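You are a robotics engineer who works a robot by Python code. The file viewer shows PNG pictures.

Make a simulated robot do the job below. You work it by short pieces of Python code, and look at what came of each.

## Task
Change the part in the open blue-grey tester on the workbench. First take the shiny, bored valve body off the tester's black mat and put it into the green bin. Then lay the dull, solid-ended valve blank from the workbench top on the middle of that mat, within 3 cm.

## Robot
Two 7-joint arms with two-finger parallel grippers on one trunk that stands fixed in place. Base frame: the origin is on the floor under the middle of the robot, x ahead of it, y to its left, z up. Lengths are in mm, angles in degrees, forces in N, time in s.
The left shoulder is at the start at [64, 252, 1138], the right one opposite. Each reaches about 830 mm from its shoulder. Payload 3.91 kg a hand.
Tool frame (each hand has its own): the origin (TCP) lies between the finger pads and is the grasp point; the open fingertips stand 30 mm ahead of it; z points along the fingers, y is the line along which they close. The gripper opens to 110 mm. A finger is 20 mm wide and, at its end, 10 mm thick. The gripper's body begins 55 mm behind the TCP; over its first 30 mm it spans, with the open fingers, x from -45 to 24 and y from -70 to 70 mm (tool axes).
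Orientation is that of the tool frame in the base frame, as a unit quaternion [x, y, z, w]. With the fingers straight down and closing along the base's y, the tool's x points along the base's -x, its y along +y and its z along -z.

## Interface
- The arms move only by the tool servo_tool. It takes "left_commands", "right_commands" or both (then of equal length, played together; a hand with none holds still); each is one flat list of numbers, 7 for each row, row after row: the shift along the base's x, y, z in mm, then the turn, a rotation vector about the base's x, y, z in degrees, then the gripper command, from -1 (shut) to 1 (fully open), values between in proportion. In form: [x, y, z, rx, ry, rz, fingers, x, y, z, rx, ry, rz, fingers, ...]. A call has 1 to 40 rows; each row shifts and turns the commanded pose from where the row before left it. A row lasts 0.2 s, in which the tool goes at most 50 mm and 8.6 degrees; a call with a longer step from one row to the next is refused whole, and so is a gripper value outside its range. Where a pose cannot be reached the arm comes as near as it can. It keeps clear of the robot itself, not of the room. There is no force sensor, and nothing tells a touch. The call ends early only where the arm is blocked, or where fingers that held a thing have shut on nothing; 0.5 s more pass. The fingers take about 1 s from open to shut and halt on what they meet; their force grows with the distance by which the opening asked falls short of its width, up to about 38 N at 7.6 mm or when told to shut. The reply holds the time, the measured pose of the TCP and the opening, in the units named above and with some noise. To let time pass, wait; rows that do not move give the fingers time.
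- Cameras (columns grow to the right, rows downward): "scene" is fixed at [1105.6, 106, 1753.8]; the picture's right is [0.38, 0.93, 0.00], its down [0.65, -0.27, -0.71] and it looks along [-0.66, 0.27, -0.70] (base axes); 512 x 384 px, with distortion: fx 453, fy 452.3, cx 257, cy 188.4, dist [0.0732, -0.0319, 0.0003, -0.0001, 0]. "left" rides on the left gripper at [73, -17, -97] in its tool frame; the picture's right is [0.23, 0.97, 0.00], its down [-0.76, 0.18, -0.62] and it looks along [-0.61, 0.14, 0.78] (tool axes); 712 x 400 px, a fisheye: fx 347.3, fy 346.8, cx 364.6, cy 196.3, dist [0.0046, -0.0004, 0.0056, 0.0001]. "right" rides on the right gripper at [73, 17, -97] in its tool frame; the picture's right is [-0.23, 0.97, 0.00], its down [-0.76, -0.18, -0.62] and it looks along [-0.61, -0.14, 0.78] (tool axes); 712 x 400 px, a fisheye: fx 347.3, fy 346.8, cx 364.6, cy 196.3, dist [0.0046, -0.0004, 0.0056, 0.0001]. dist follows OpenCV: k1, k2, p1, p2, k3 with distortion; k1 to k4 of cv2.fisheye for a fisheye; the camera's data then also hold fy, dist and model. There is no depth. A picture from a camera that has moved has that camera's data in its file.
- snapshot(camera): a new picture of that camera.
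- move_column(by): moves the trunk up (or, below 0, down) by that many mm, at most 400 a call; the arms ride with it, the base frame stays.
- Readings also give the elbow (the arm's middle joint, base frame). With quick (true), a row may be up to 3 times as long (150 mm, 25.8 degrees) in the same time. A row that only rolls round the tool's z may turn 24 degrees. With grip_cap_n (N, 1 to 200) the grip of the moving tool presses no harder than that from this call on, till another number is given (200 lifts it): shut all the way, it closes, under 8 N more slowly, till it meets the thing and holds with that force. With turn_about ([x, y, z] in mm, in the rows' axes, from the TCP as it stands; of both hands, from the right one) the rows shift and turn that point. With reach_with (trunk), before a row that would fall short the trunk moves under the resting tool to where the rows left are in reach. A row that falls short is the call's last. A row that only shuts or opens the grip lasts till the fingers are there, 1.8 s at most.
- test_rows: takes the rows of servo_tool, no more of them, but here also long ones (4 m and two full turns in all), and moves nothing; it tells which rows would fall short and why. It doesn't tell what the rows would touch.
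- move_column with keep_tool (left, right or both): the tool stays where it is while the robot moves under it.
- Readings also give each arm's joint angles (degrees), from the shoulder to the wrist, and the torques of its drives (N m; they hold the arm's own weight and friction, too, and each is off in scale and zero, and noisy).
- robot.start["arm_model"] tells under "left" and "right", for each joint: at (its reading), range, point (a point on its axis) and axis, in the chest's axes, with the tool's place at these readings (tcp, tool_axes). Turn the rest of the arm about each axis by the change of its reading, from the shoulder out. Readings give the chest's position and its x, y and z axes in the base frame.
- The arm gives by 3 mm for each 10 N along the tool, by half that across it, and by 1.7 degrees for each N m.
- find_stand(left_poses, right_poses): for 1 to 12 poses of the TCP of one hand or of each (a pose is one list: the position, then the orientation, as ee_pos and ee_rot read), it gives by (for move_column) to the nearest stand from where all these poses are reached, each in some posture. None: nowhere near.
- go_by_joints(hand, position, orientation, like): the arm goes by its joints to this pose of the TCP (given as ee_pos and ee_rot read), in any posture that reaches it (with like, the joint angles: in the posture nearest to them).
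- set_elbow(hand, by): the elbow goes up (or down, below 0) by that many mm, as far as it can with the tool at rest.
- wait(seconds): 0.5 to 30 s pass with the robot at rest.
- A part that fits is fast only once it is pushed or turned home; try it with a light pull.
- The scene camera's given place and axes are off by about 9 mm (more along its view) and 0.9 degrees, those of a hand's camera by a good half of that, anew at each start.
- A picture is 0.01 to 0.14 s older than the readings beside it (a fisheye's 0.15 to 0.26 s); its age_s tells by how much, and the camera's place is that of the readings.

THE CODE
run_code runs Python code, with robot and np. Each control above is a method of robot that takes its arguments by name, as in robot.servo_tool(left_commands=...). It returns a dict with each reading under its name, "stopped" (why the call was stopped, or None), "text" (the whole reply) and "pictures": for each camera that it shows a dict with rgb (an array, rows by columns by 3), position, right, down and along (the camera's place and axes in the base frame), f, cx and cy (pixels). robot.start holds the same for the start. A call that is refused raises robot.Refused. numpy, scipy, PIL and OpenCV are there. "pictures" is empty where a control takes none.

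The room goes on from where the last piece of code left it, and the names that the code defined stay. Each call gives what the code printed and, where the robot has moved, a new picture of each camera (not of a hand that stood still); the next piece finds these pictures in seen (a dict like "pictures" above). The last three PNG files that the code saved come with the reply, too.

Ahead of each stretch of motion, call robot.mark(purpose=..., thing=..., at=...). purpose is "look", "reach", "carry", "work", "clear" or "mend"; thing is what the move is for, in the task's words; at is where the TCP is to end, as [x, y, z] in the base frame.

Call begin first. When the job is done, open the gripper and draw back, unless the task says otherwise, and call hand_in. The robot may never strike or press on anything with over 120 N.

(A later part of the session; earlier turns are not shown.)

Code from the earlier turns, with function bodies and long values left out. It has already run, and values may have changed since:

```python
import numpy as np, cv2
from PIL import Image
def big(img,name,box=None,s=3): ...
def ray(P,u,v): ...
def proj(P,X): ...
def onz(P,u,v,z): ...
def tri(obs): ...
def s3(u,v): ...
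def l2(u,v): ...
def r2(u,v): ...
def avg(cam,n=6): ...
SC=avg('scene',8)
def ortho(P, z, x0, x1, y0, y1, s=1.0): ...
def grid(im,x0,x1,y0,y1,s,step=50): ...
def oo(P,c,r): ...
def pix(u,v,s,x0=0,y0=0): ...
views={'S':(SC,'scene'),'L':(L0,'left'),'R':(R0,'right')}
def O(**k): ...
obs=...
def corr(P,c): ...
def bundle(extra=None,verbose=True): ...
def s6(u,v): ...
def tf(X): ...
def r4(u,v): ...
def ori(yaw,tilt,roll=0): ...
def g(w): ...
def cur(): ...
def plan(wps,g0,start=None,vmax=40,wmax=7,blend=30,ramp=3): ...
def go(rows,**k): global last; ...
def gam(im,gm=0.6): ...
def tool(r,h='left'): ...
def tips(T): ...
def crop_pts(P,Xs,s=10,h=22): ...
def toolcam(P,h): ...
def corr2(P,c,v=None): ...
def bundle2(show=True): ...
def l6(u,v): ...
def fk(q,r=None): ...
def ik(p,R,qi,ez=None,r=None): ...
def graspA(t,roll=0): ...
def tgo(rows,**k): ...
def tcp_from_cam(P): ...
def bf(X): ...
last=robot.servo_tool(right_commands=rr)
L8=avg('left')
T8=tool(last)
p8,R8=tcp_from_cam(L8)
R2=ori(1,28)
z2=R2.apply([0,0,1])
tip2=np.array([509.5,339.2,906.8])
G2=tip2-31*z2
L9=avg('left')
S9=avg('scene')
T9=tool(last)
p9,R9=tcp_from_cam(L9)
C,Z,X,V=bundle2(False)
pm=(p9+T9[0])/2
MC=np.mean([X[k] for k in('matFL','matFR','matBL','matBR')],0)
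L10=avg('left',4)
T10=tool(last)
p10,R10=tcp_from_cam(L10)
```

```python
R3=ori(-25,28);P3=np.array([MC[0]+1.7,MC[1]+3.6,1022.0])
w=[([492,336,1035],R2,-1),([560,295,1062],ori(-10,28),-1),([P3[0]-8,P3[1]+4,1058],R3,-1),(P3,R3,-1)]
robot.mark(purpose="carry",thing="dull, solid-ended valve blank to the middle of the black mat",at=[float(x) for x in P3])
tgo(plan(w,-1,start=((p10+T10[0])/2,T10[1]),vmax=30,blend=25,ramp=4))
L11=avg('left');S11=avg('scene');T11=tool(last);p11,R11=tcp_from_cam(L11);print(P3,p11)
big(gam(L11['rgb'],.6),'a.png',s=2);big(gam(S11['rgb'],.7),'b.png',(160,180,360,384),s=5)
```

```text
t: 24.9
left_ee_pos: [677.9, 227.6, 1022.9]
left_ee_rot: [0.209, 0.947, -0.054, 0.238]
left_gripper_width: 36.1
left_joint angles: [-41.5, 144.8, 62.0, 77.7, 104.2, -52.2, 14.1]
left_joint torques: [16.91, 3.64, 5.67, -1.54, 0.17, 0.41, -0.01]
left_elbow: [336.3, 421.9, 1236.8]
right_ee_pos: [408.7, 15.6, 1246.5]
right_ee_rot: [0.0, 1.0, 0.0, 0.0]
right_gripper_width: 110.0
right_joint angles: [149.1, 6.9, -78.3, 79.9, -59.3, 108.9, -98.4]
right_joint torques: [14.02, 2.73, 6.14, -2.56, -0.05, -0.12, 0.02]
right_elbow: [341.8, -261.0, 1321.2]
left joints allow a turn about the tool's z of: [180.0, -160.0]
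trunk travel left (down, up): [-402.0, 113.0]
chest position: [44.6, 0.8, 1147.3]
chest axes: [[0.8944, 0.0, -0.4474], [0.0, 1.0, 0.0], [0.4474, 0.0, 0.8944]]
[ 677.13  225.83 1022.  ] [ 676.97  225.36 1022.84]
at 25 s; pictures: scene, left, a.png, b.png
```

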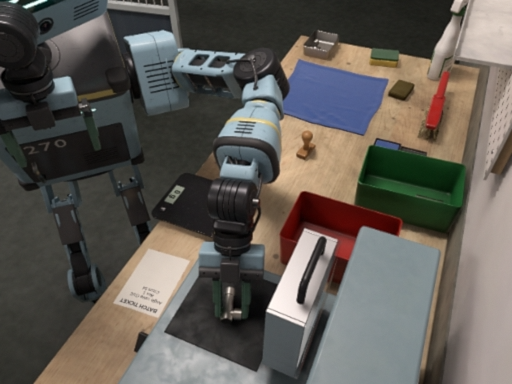

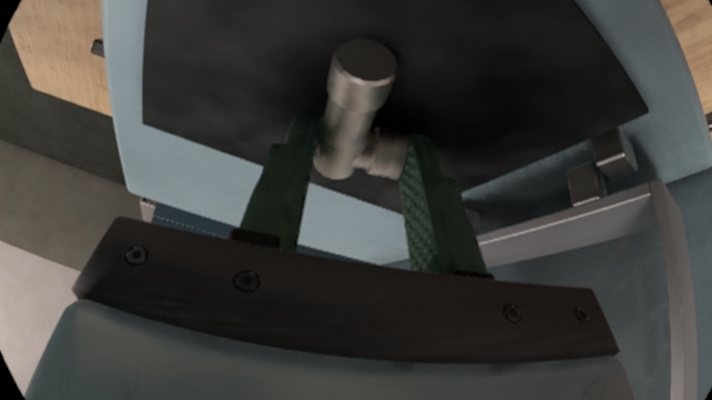

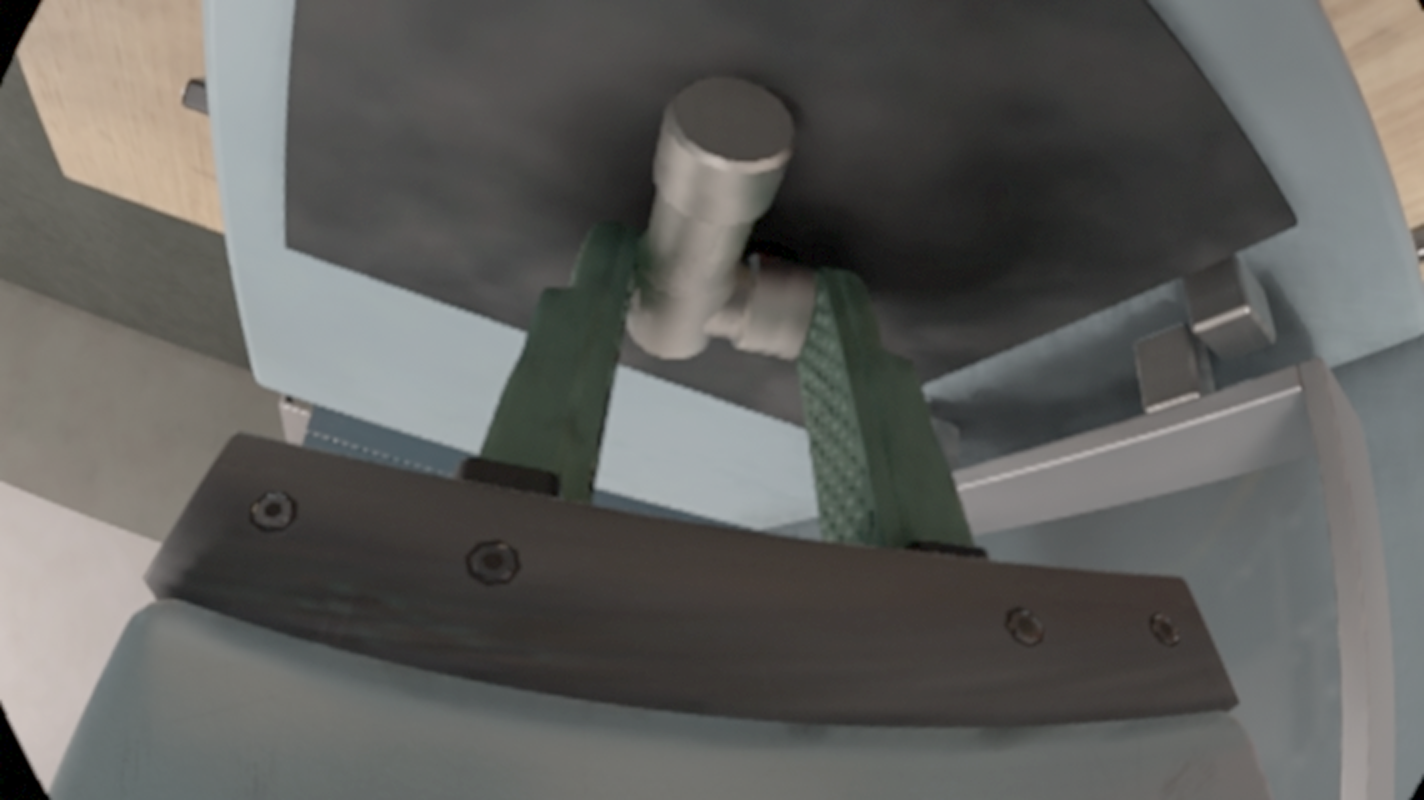

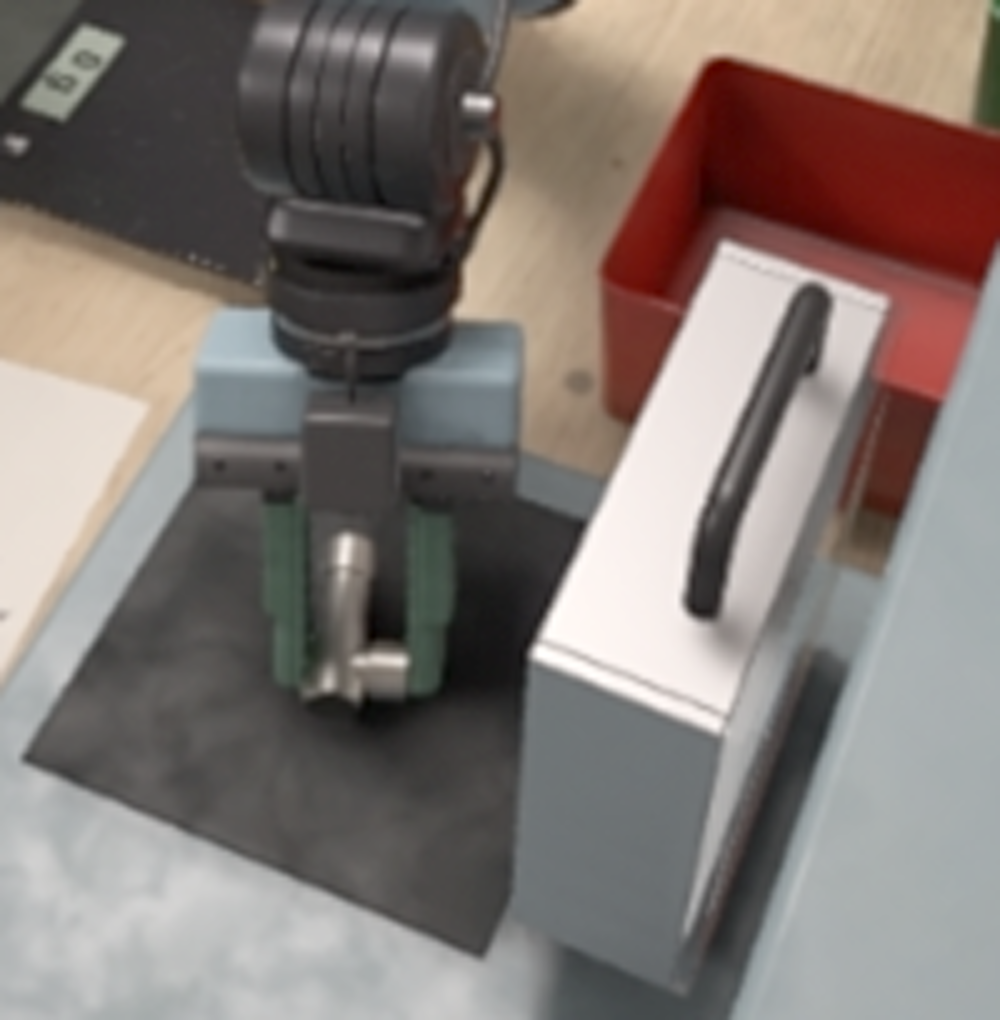

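```python
z3=R3.apply([0,0,1]);END=np.array([560,290,1150.])
robot.mark(purpose="clear",thing="dull, solid-ended valve blank",at=[float(x) for x in END])
tgo([0,0,0,0,0,0,g(64)]+plan([(P3-60*z3,R3,g(70)),(END,R3,1)],g(64),vmax=36))
L12=avg('left');S12=avg('scene');L12c=corr2(L12,C['left']);S12c=corr2(S12,C['scene'])
B4=(540,810,90,360)
ims=[]
for P in(S12c,L12c):
    im=grid(gam(ortho(P,Z['m']+10.5,*B4,s=2.6)),*B4,2.6,50);c=(int((B4[3]-MC[1])*2.6),int((B4[1]-MC[0])*2.6))
    cv2.circle(im,c,int(30*2.6),(255,0,0),1);cv2.circle(im,c,3,(255,0,0),-1);ims.append(im)
Image.fromarray(np.hstack(ims)).save('a.png')
big(np.hstack([SC['rgb'],S12['rgb']]),'b.png',s=1.7)
big(avg('right',2)['rgb'],'c.png',s=1.5)
```

```text
t: 27.7
left_ee_pos: [559.6, 288.6, 1145.8]
left_ee_rot: [0.212, 0.946, -0.051, 0.238]
left_gripper_width: 110.0
left_joint angles: [-20.9, 125.5, 63.4, 100.5, 106.3, -68.1, 17.3]
left_joint torques: [14.09, 6.94, 7.03, -3.25, -0.03, 0.44, -0.04]
left_elbow: [230.6, 510.0, 1271.1]
right_ee_pos: [409.5, 15.6, 1246.1]
right_ee_rot: [0.0, 1.0, 0.0, 0.0]
right_gripper_width: 110.0
right_joint angles: [149.0, 7.0, -78.4, 79.9, -59.3, 108.9, -98.4]
right_joint torques: [15.42, 2.02, 5.86, -2.46, -0.02, -0.02, -0.01]
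right_elbow: [341.8, -261.0, 1321.2]
left joints allow a turn about the tool's z of: [190.0, -170.0]
trunk travel left (down, up): [-402.0, 113.0]
chest position: [45.2, -0.2, 1148.6]
chest axes: [[0.8942, 0.0001, -0.4476], [-0.0001, 1.0, 0.0], [0.4476, 0.0, 0.8942]]
at 28 s; pictures: scene, left, a.png, b.png, c.png
```

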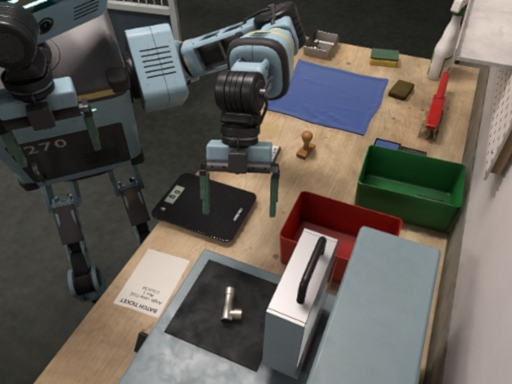

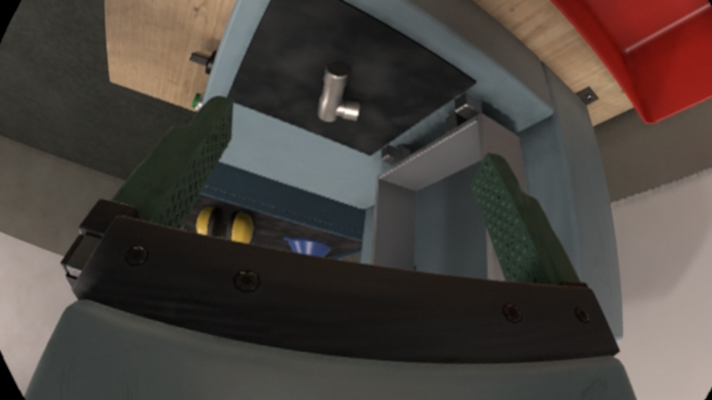

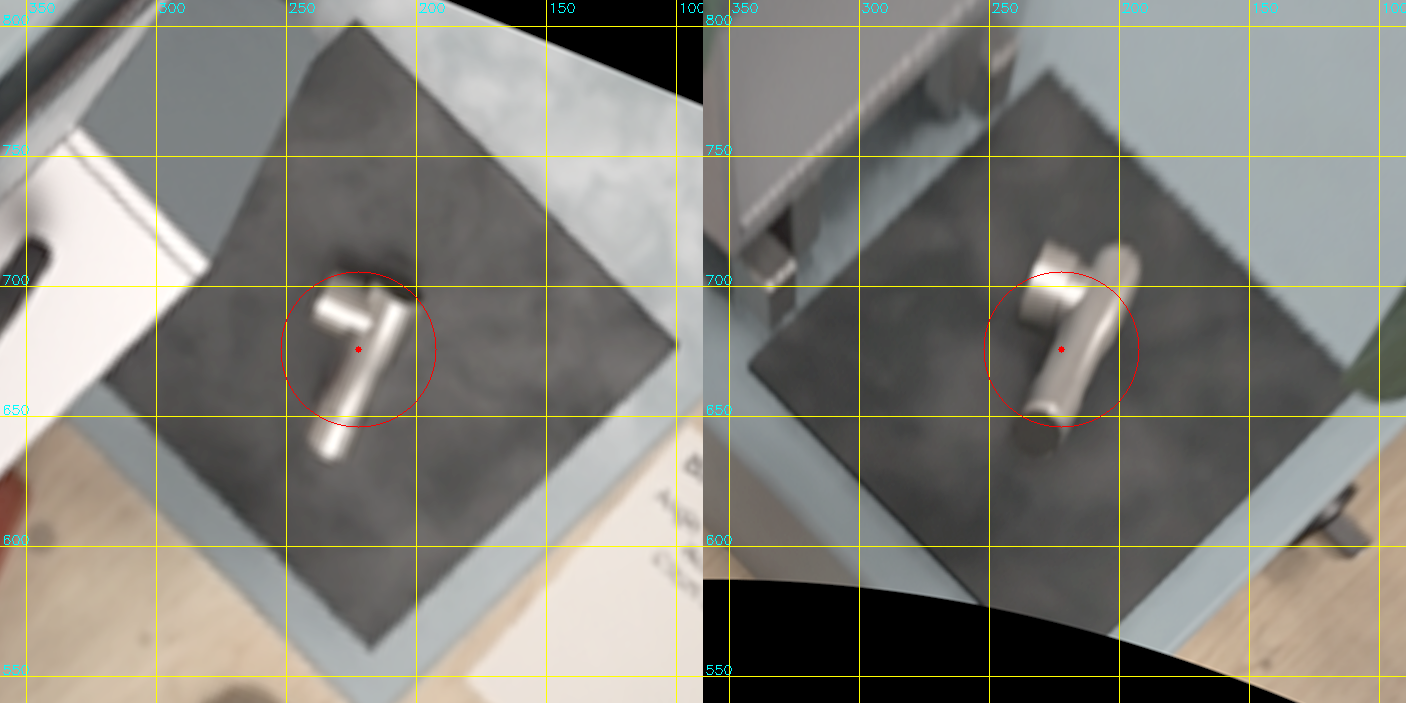

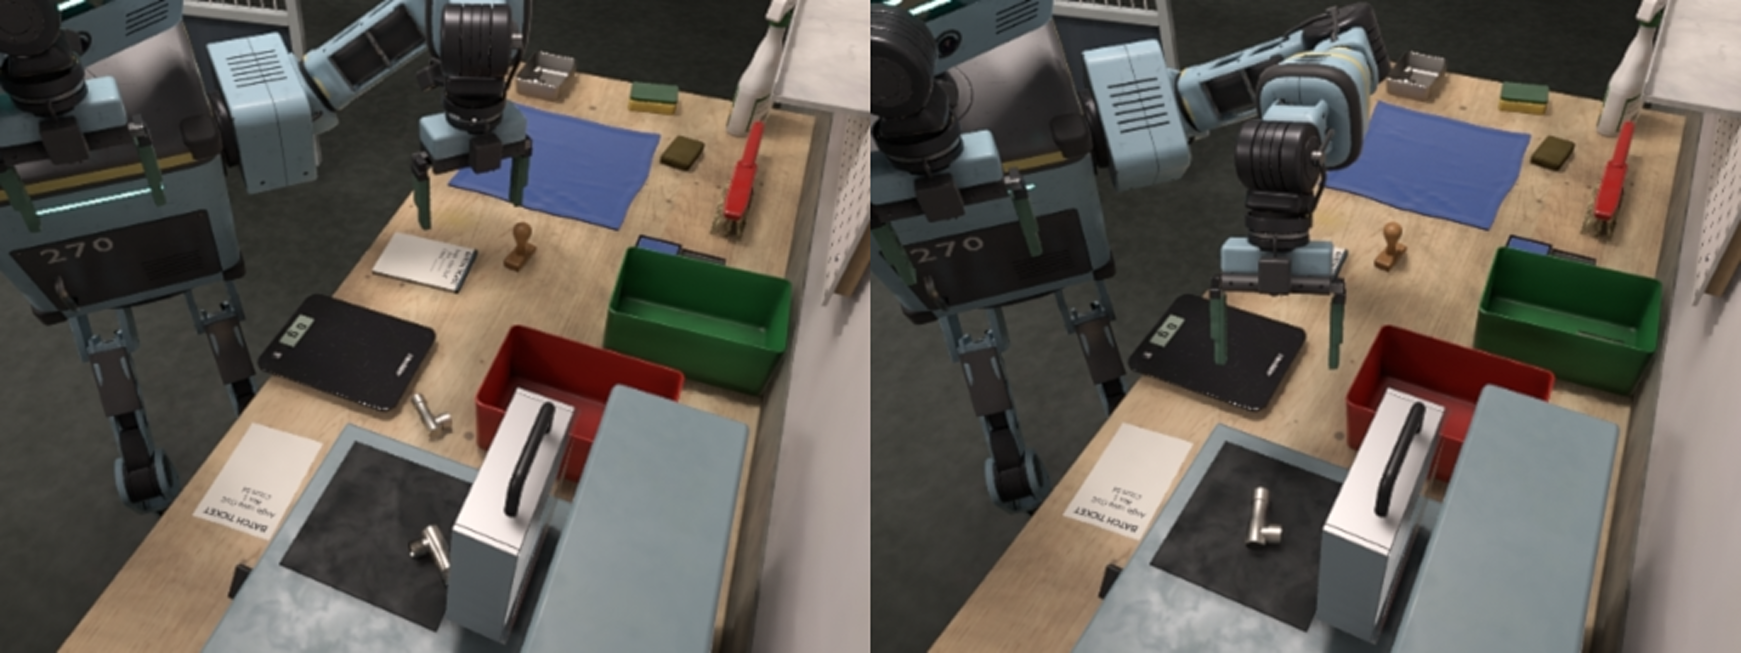

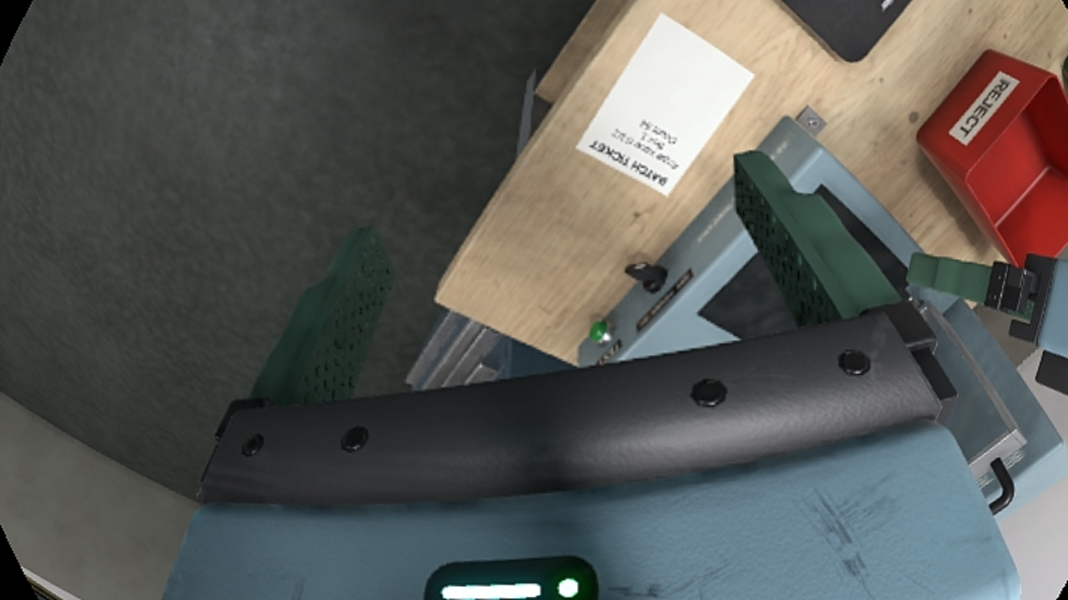

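Request:
hand_in()

```text
Handed in.
```

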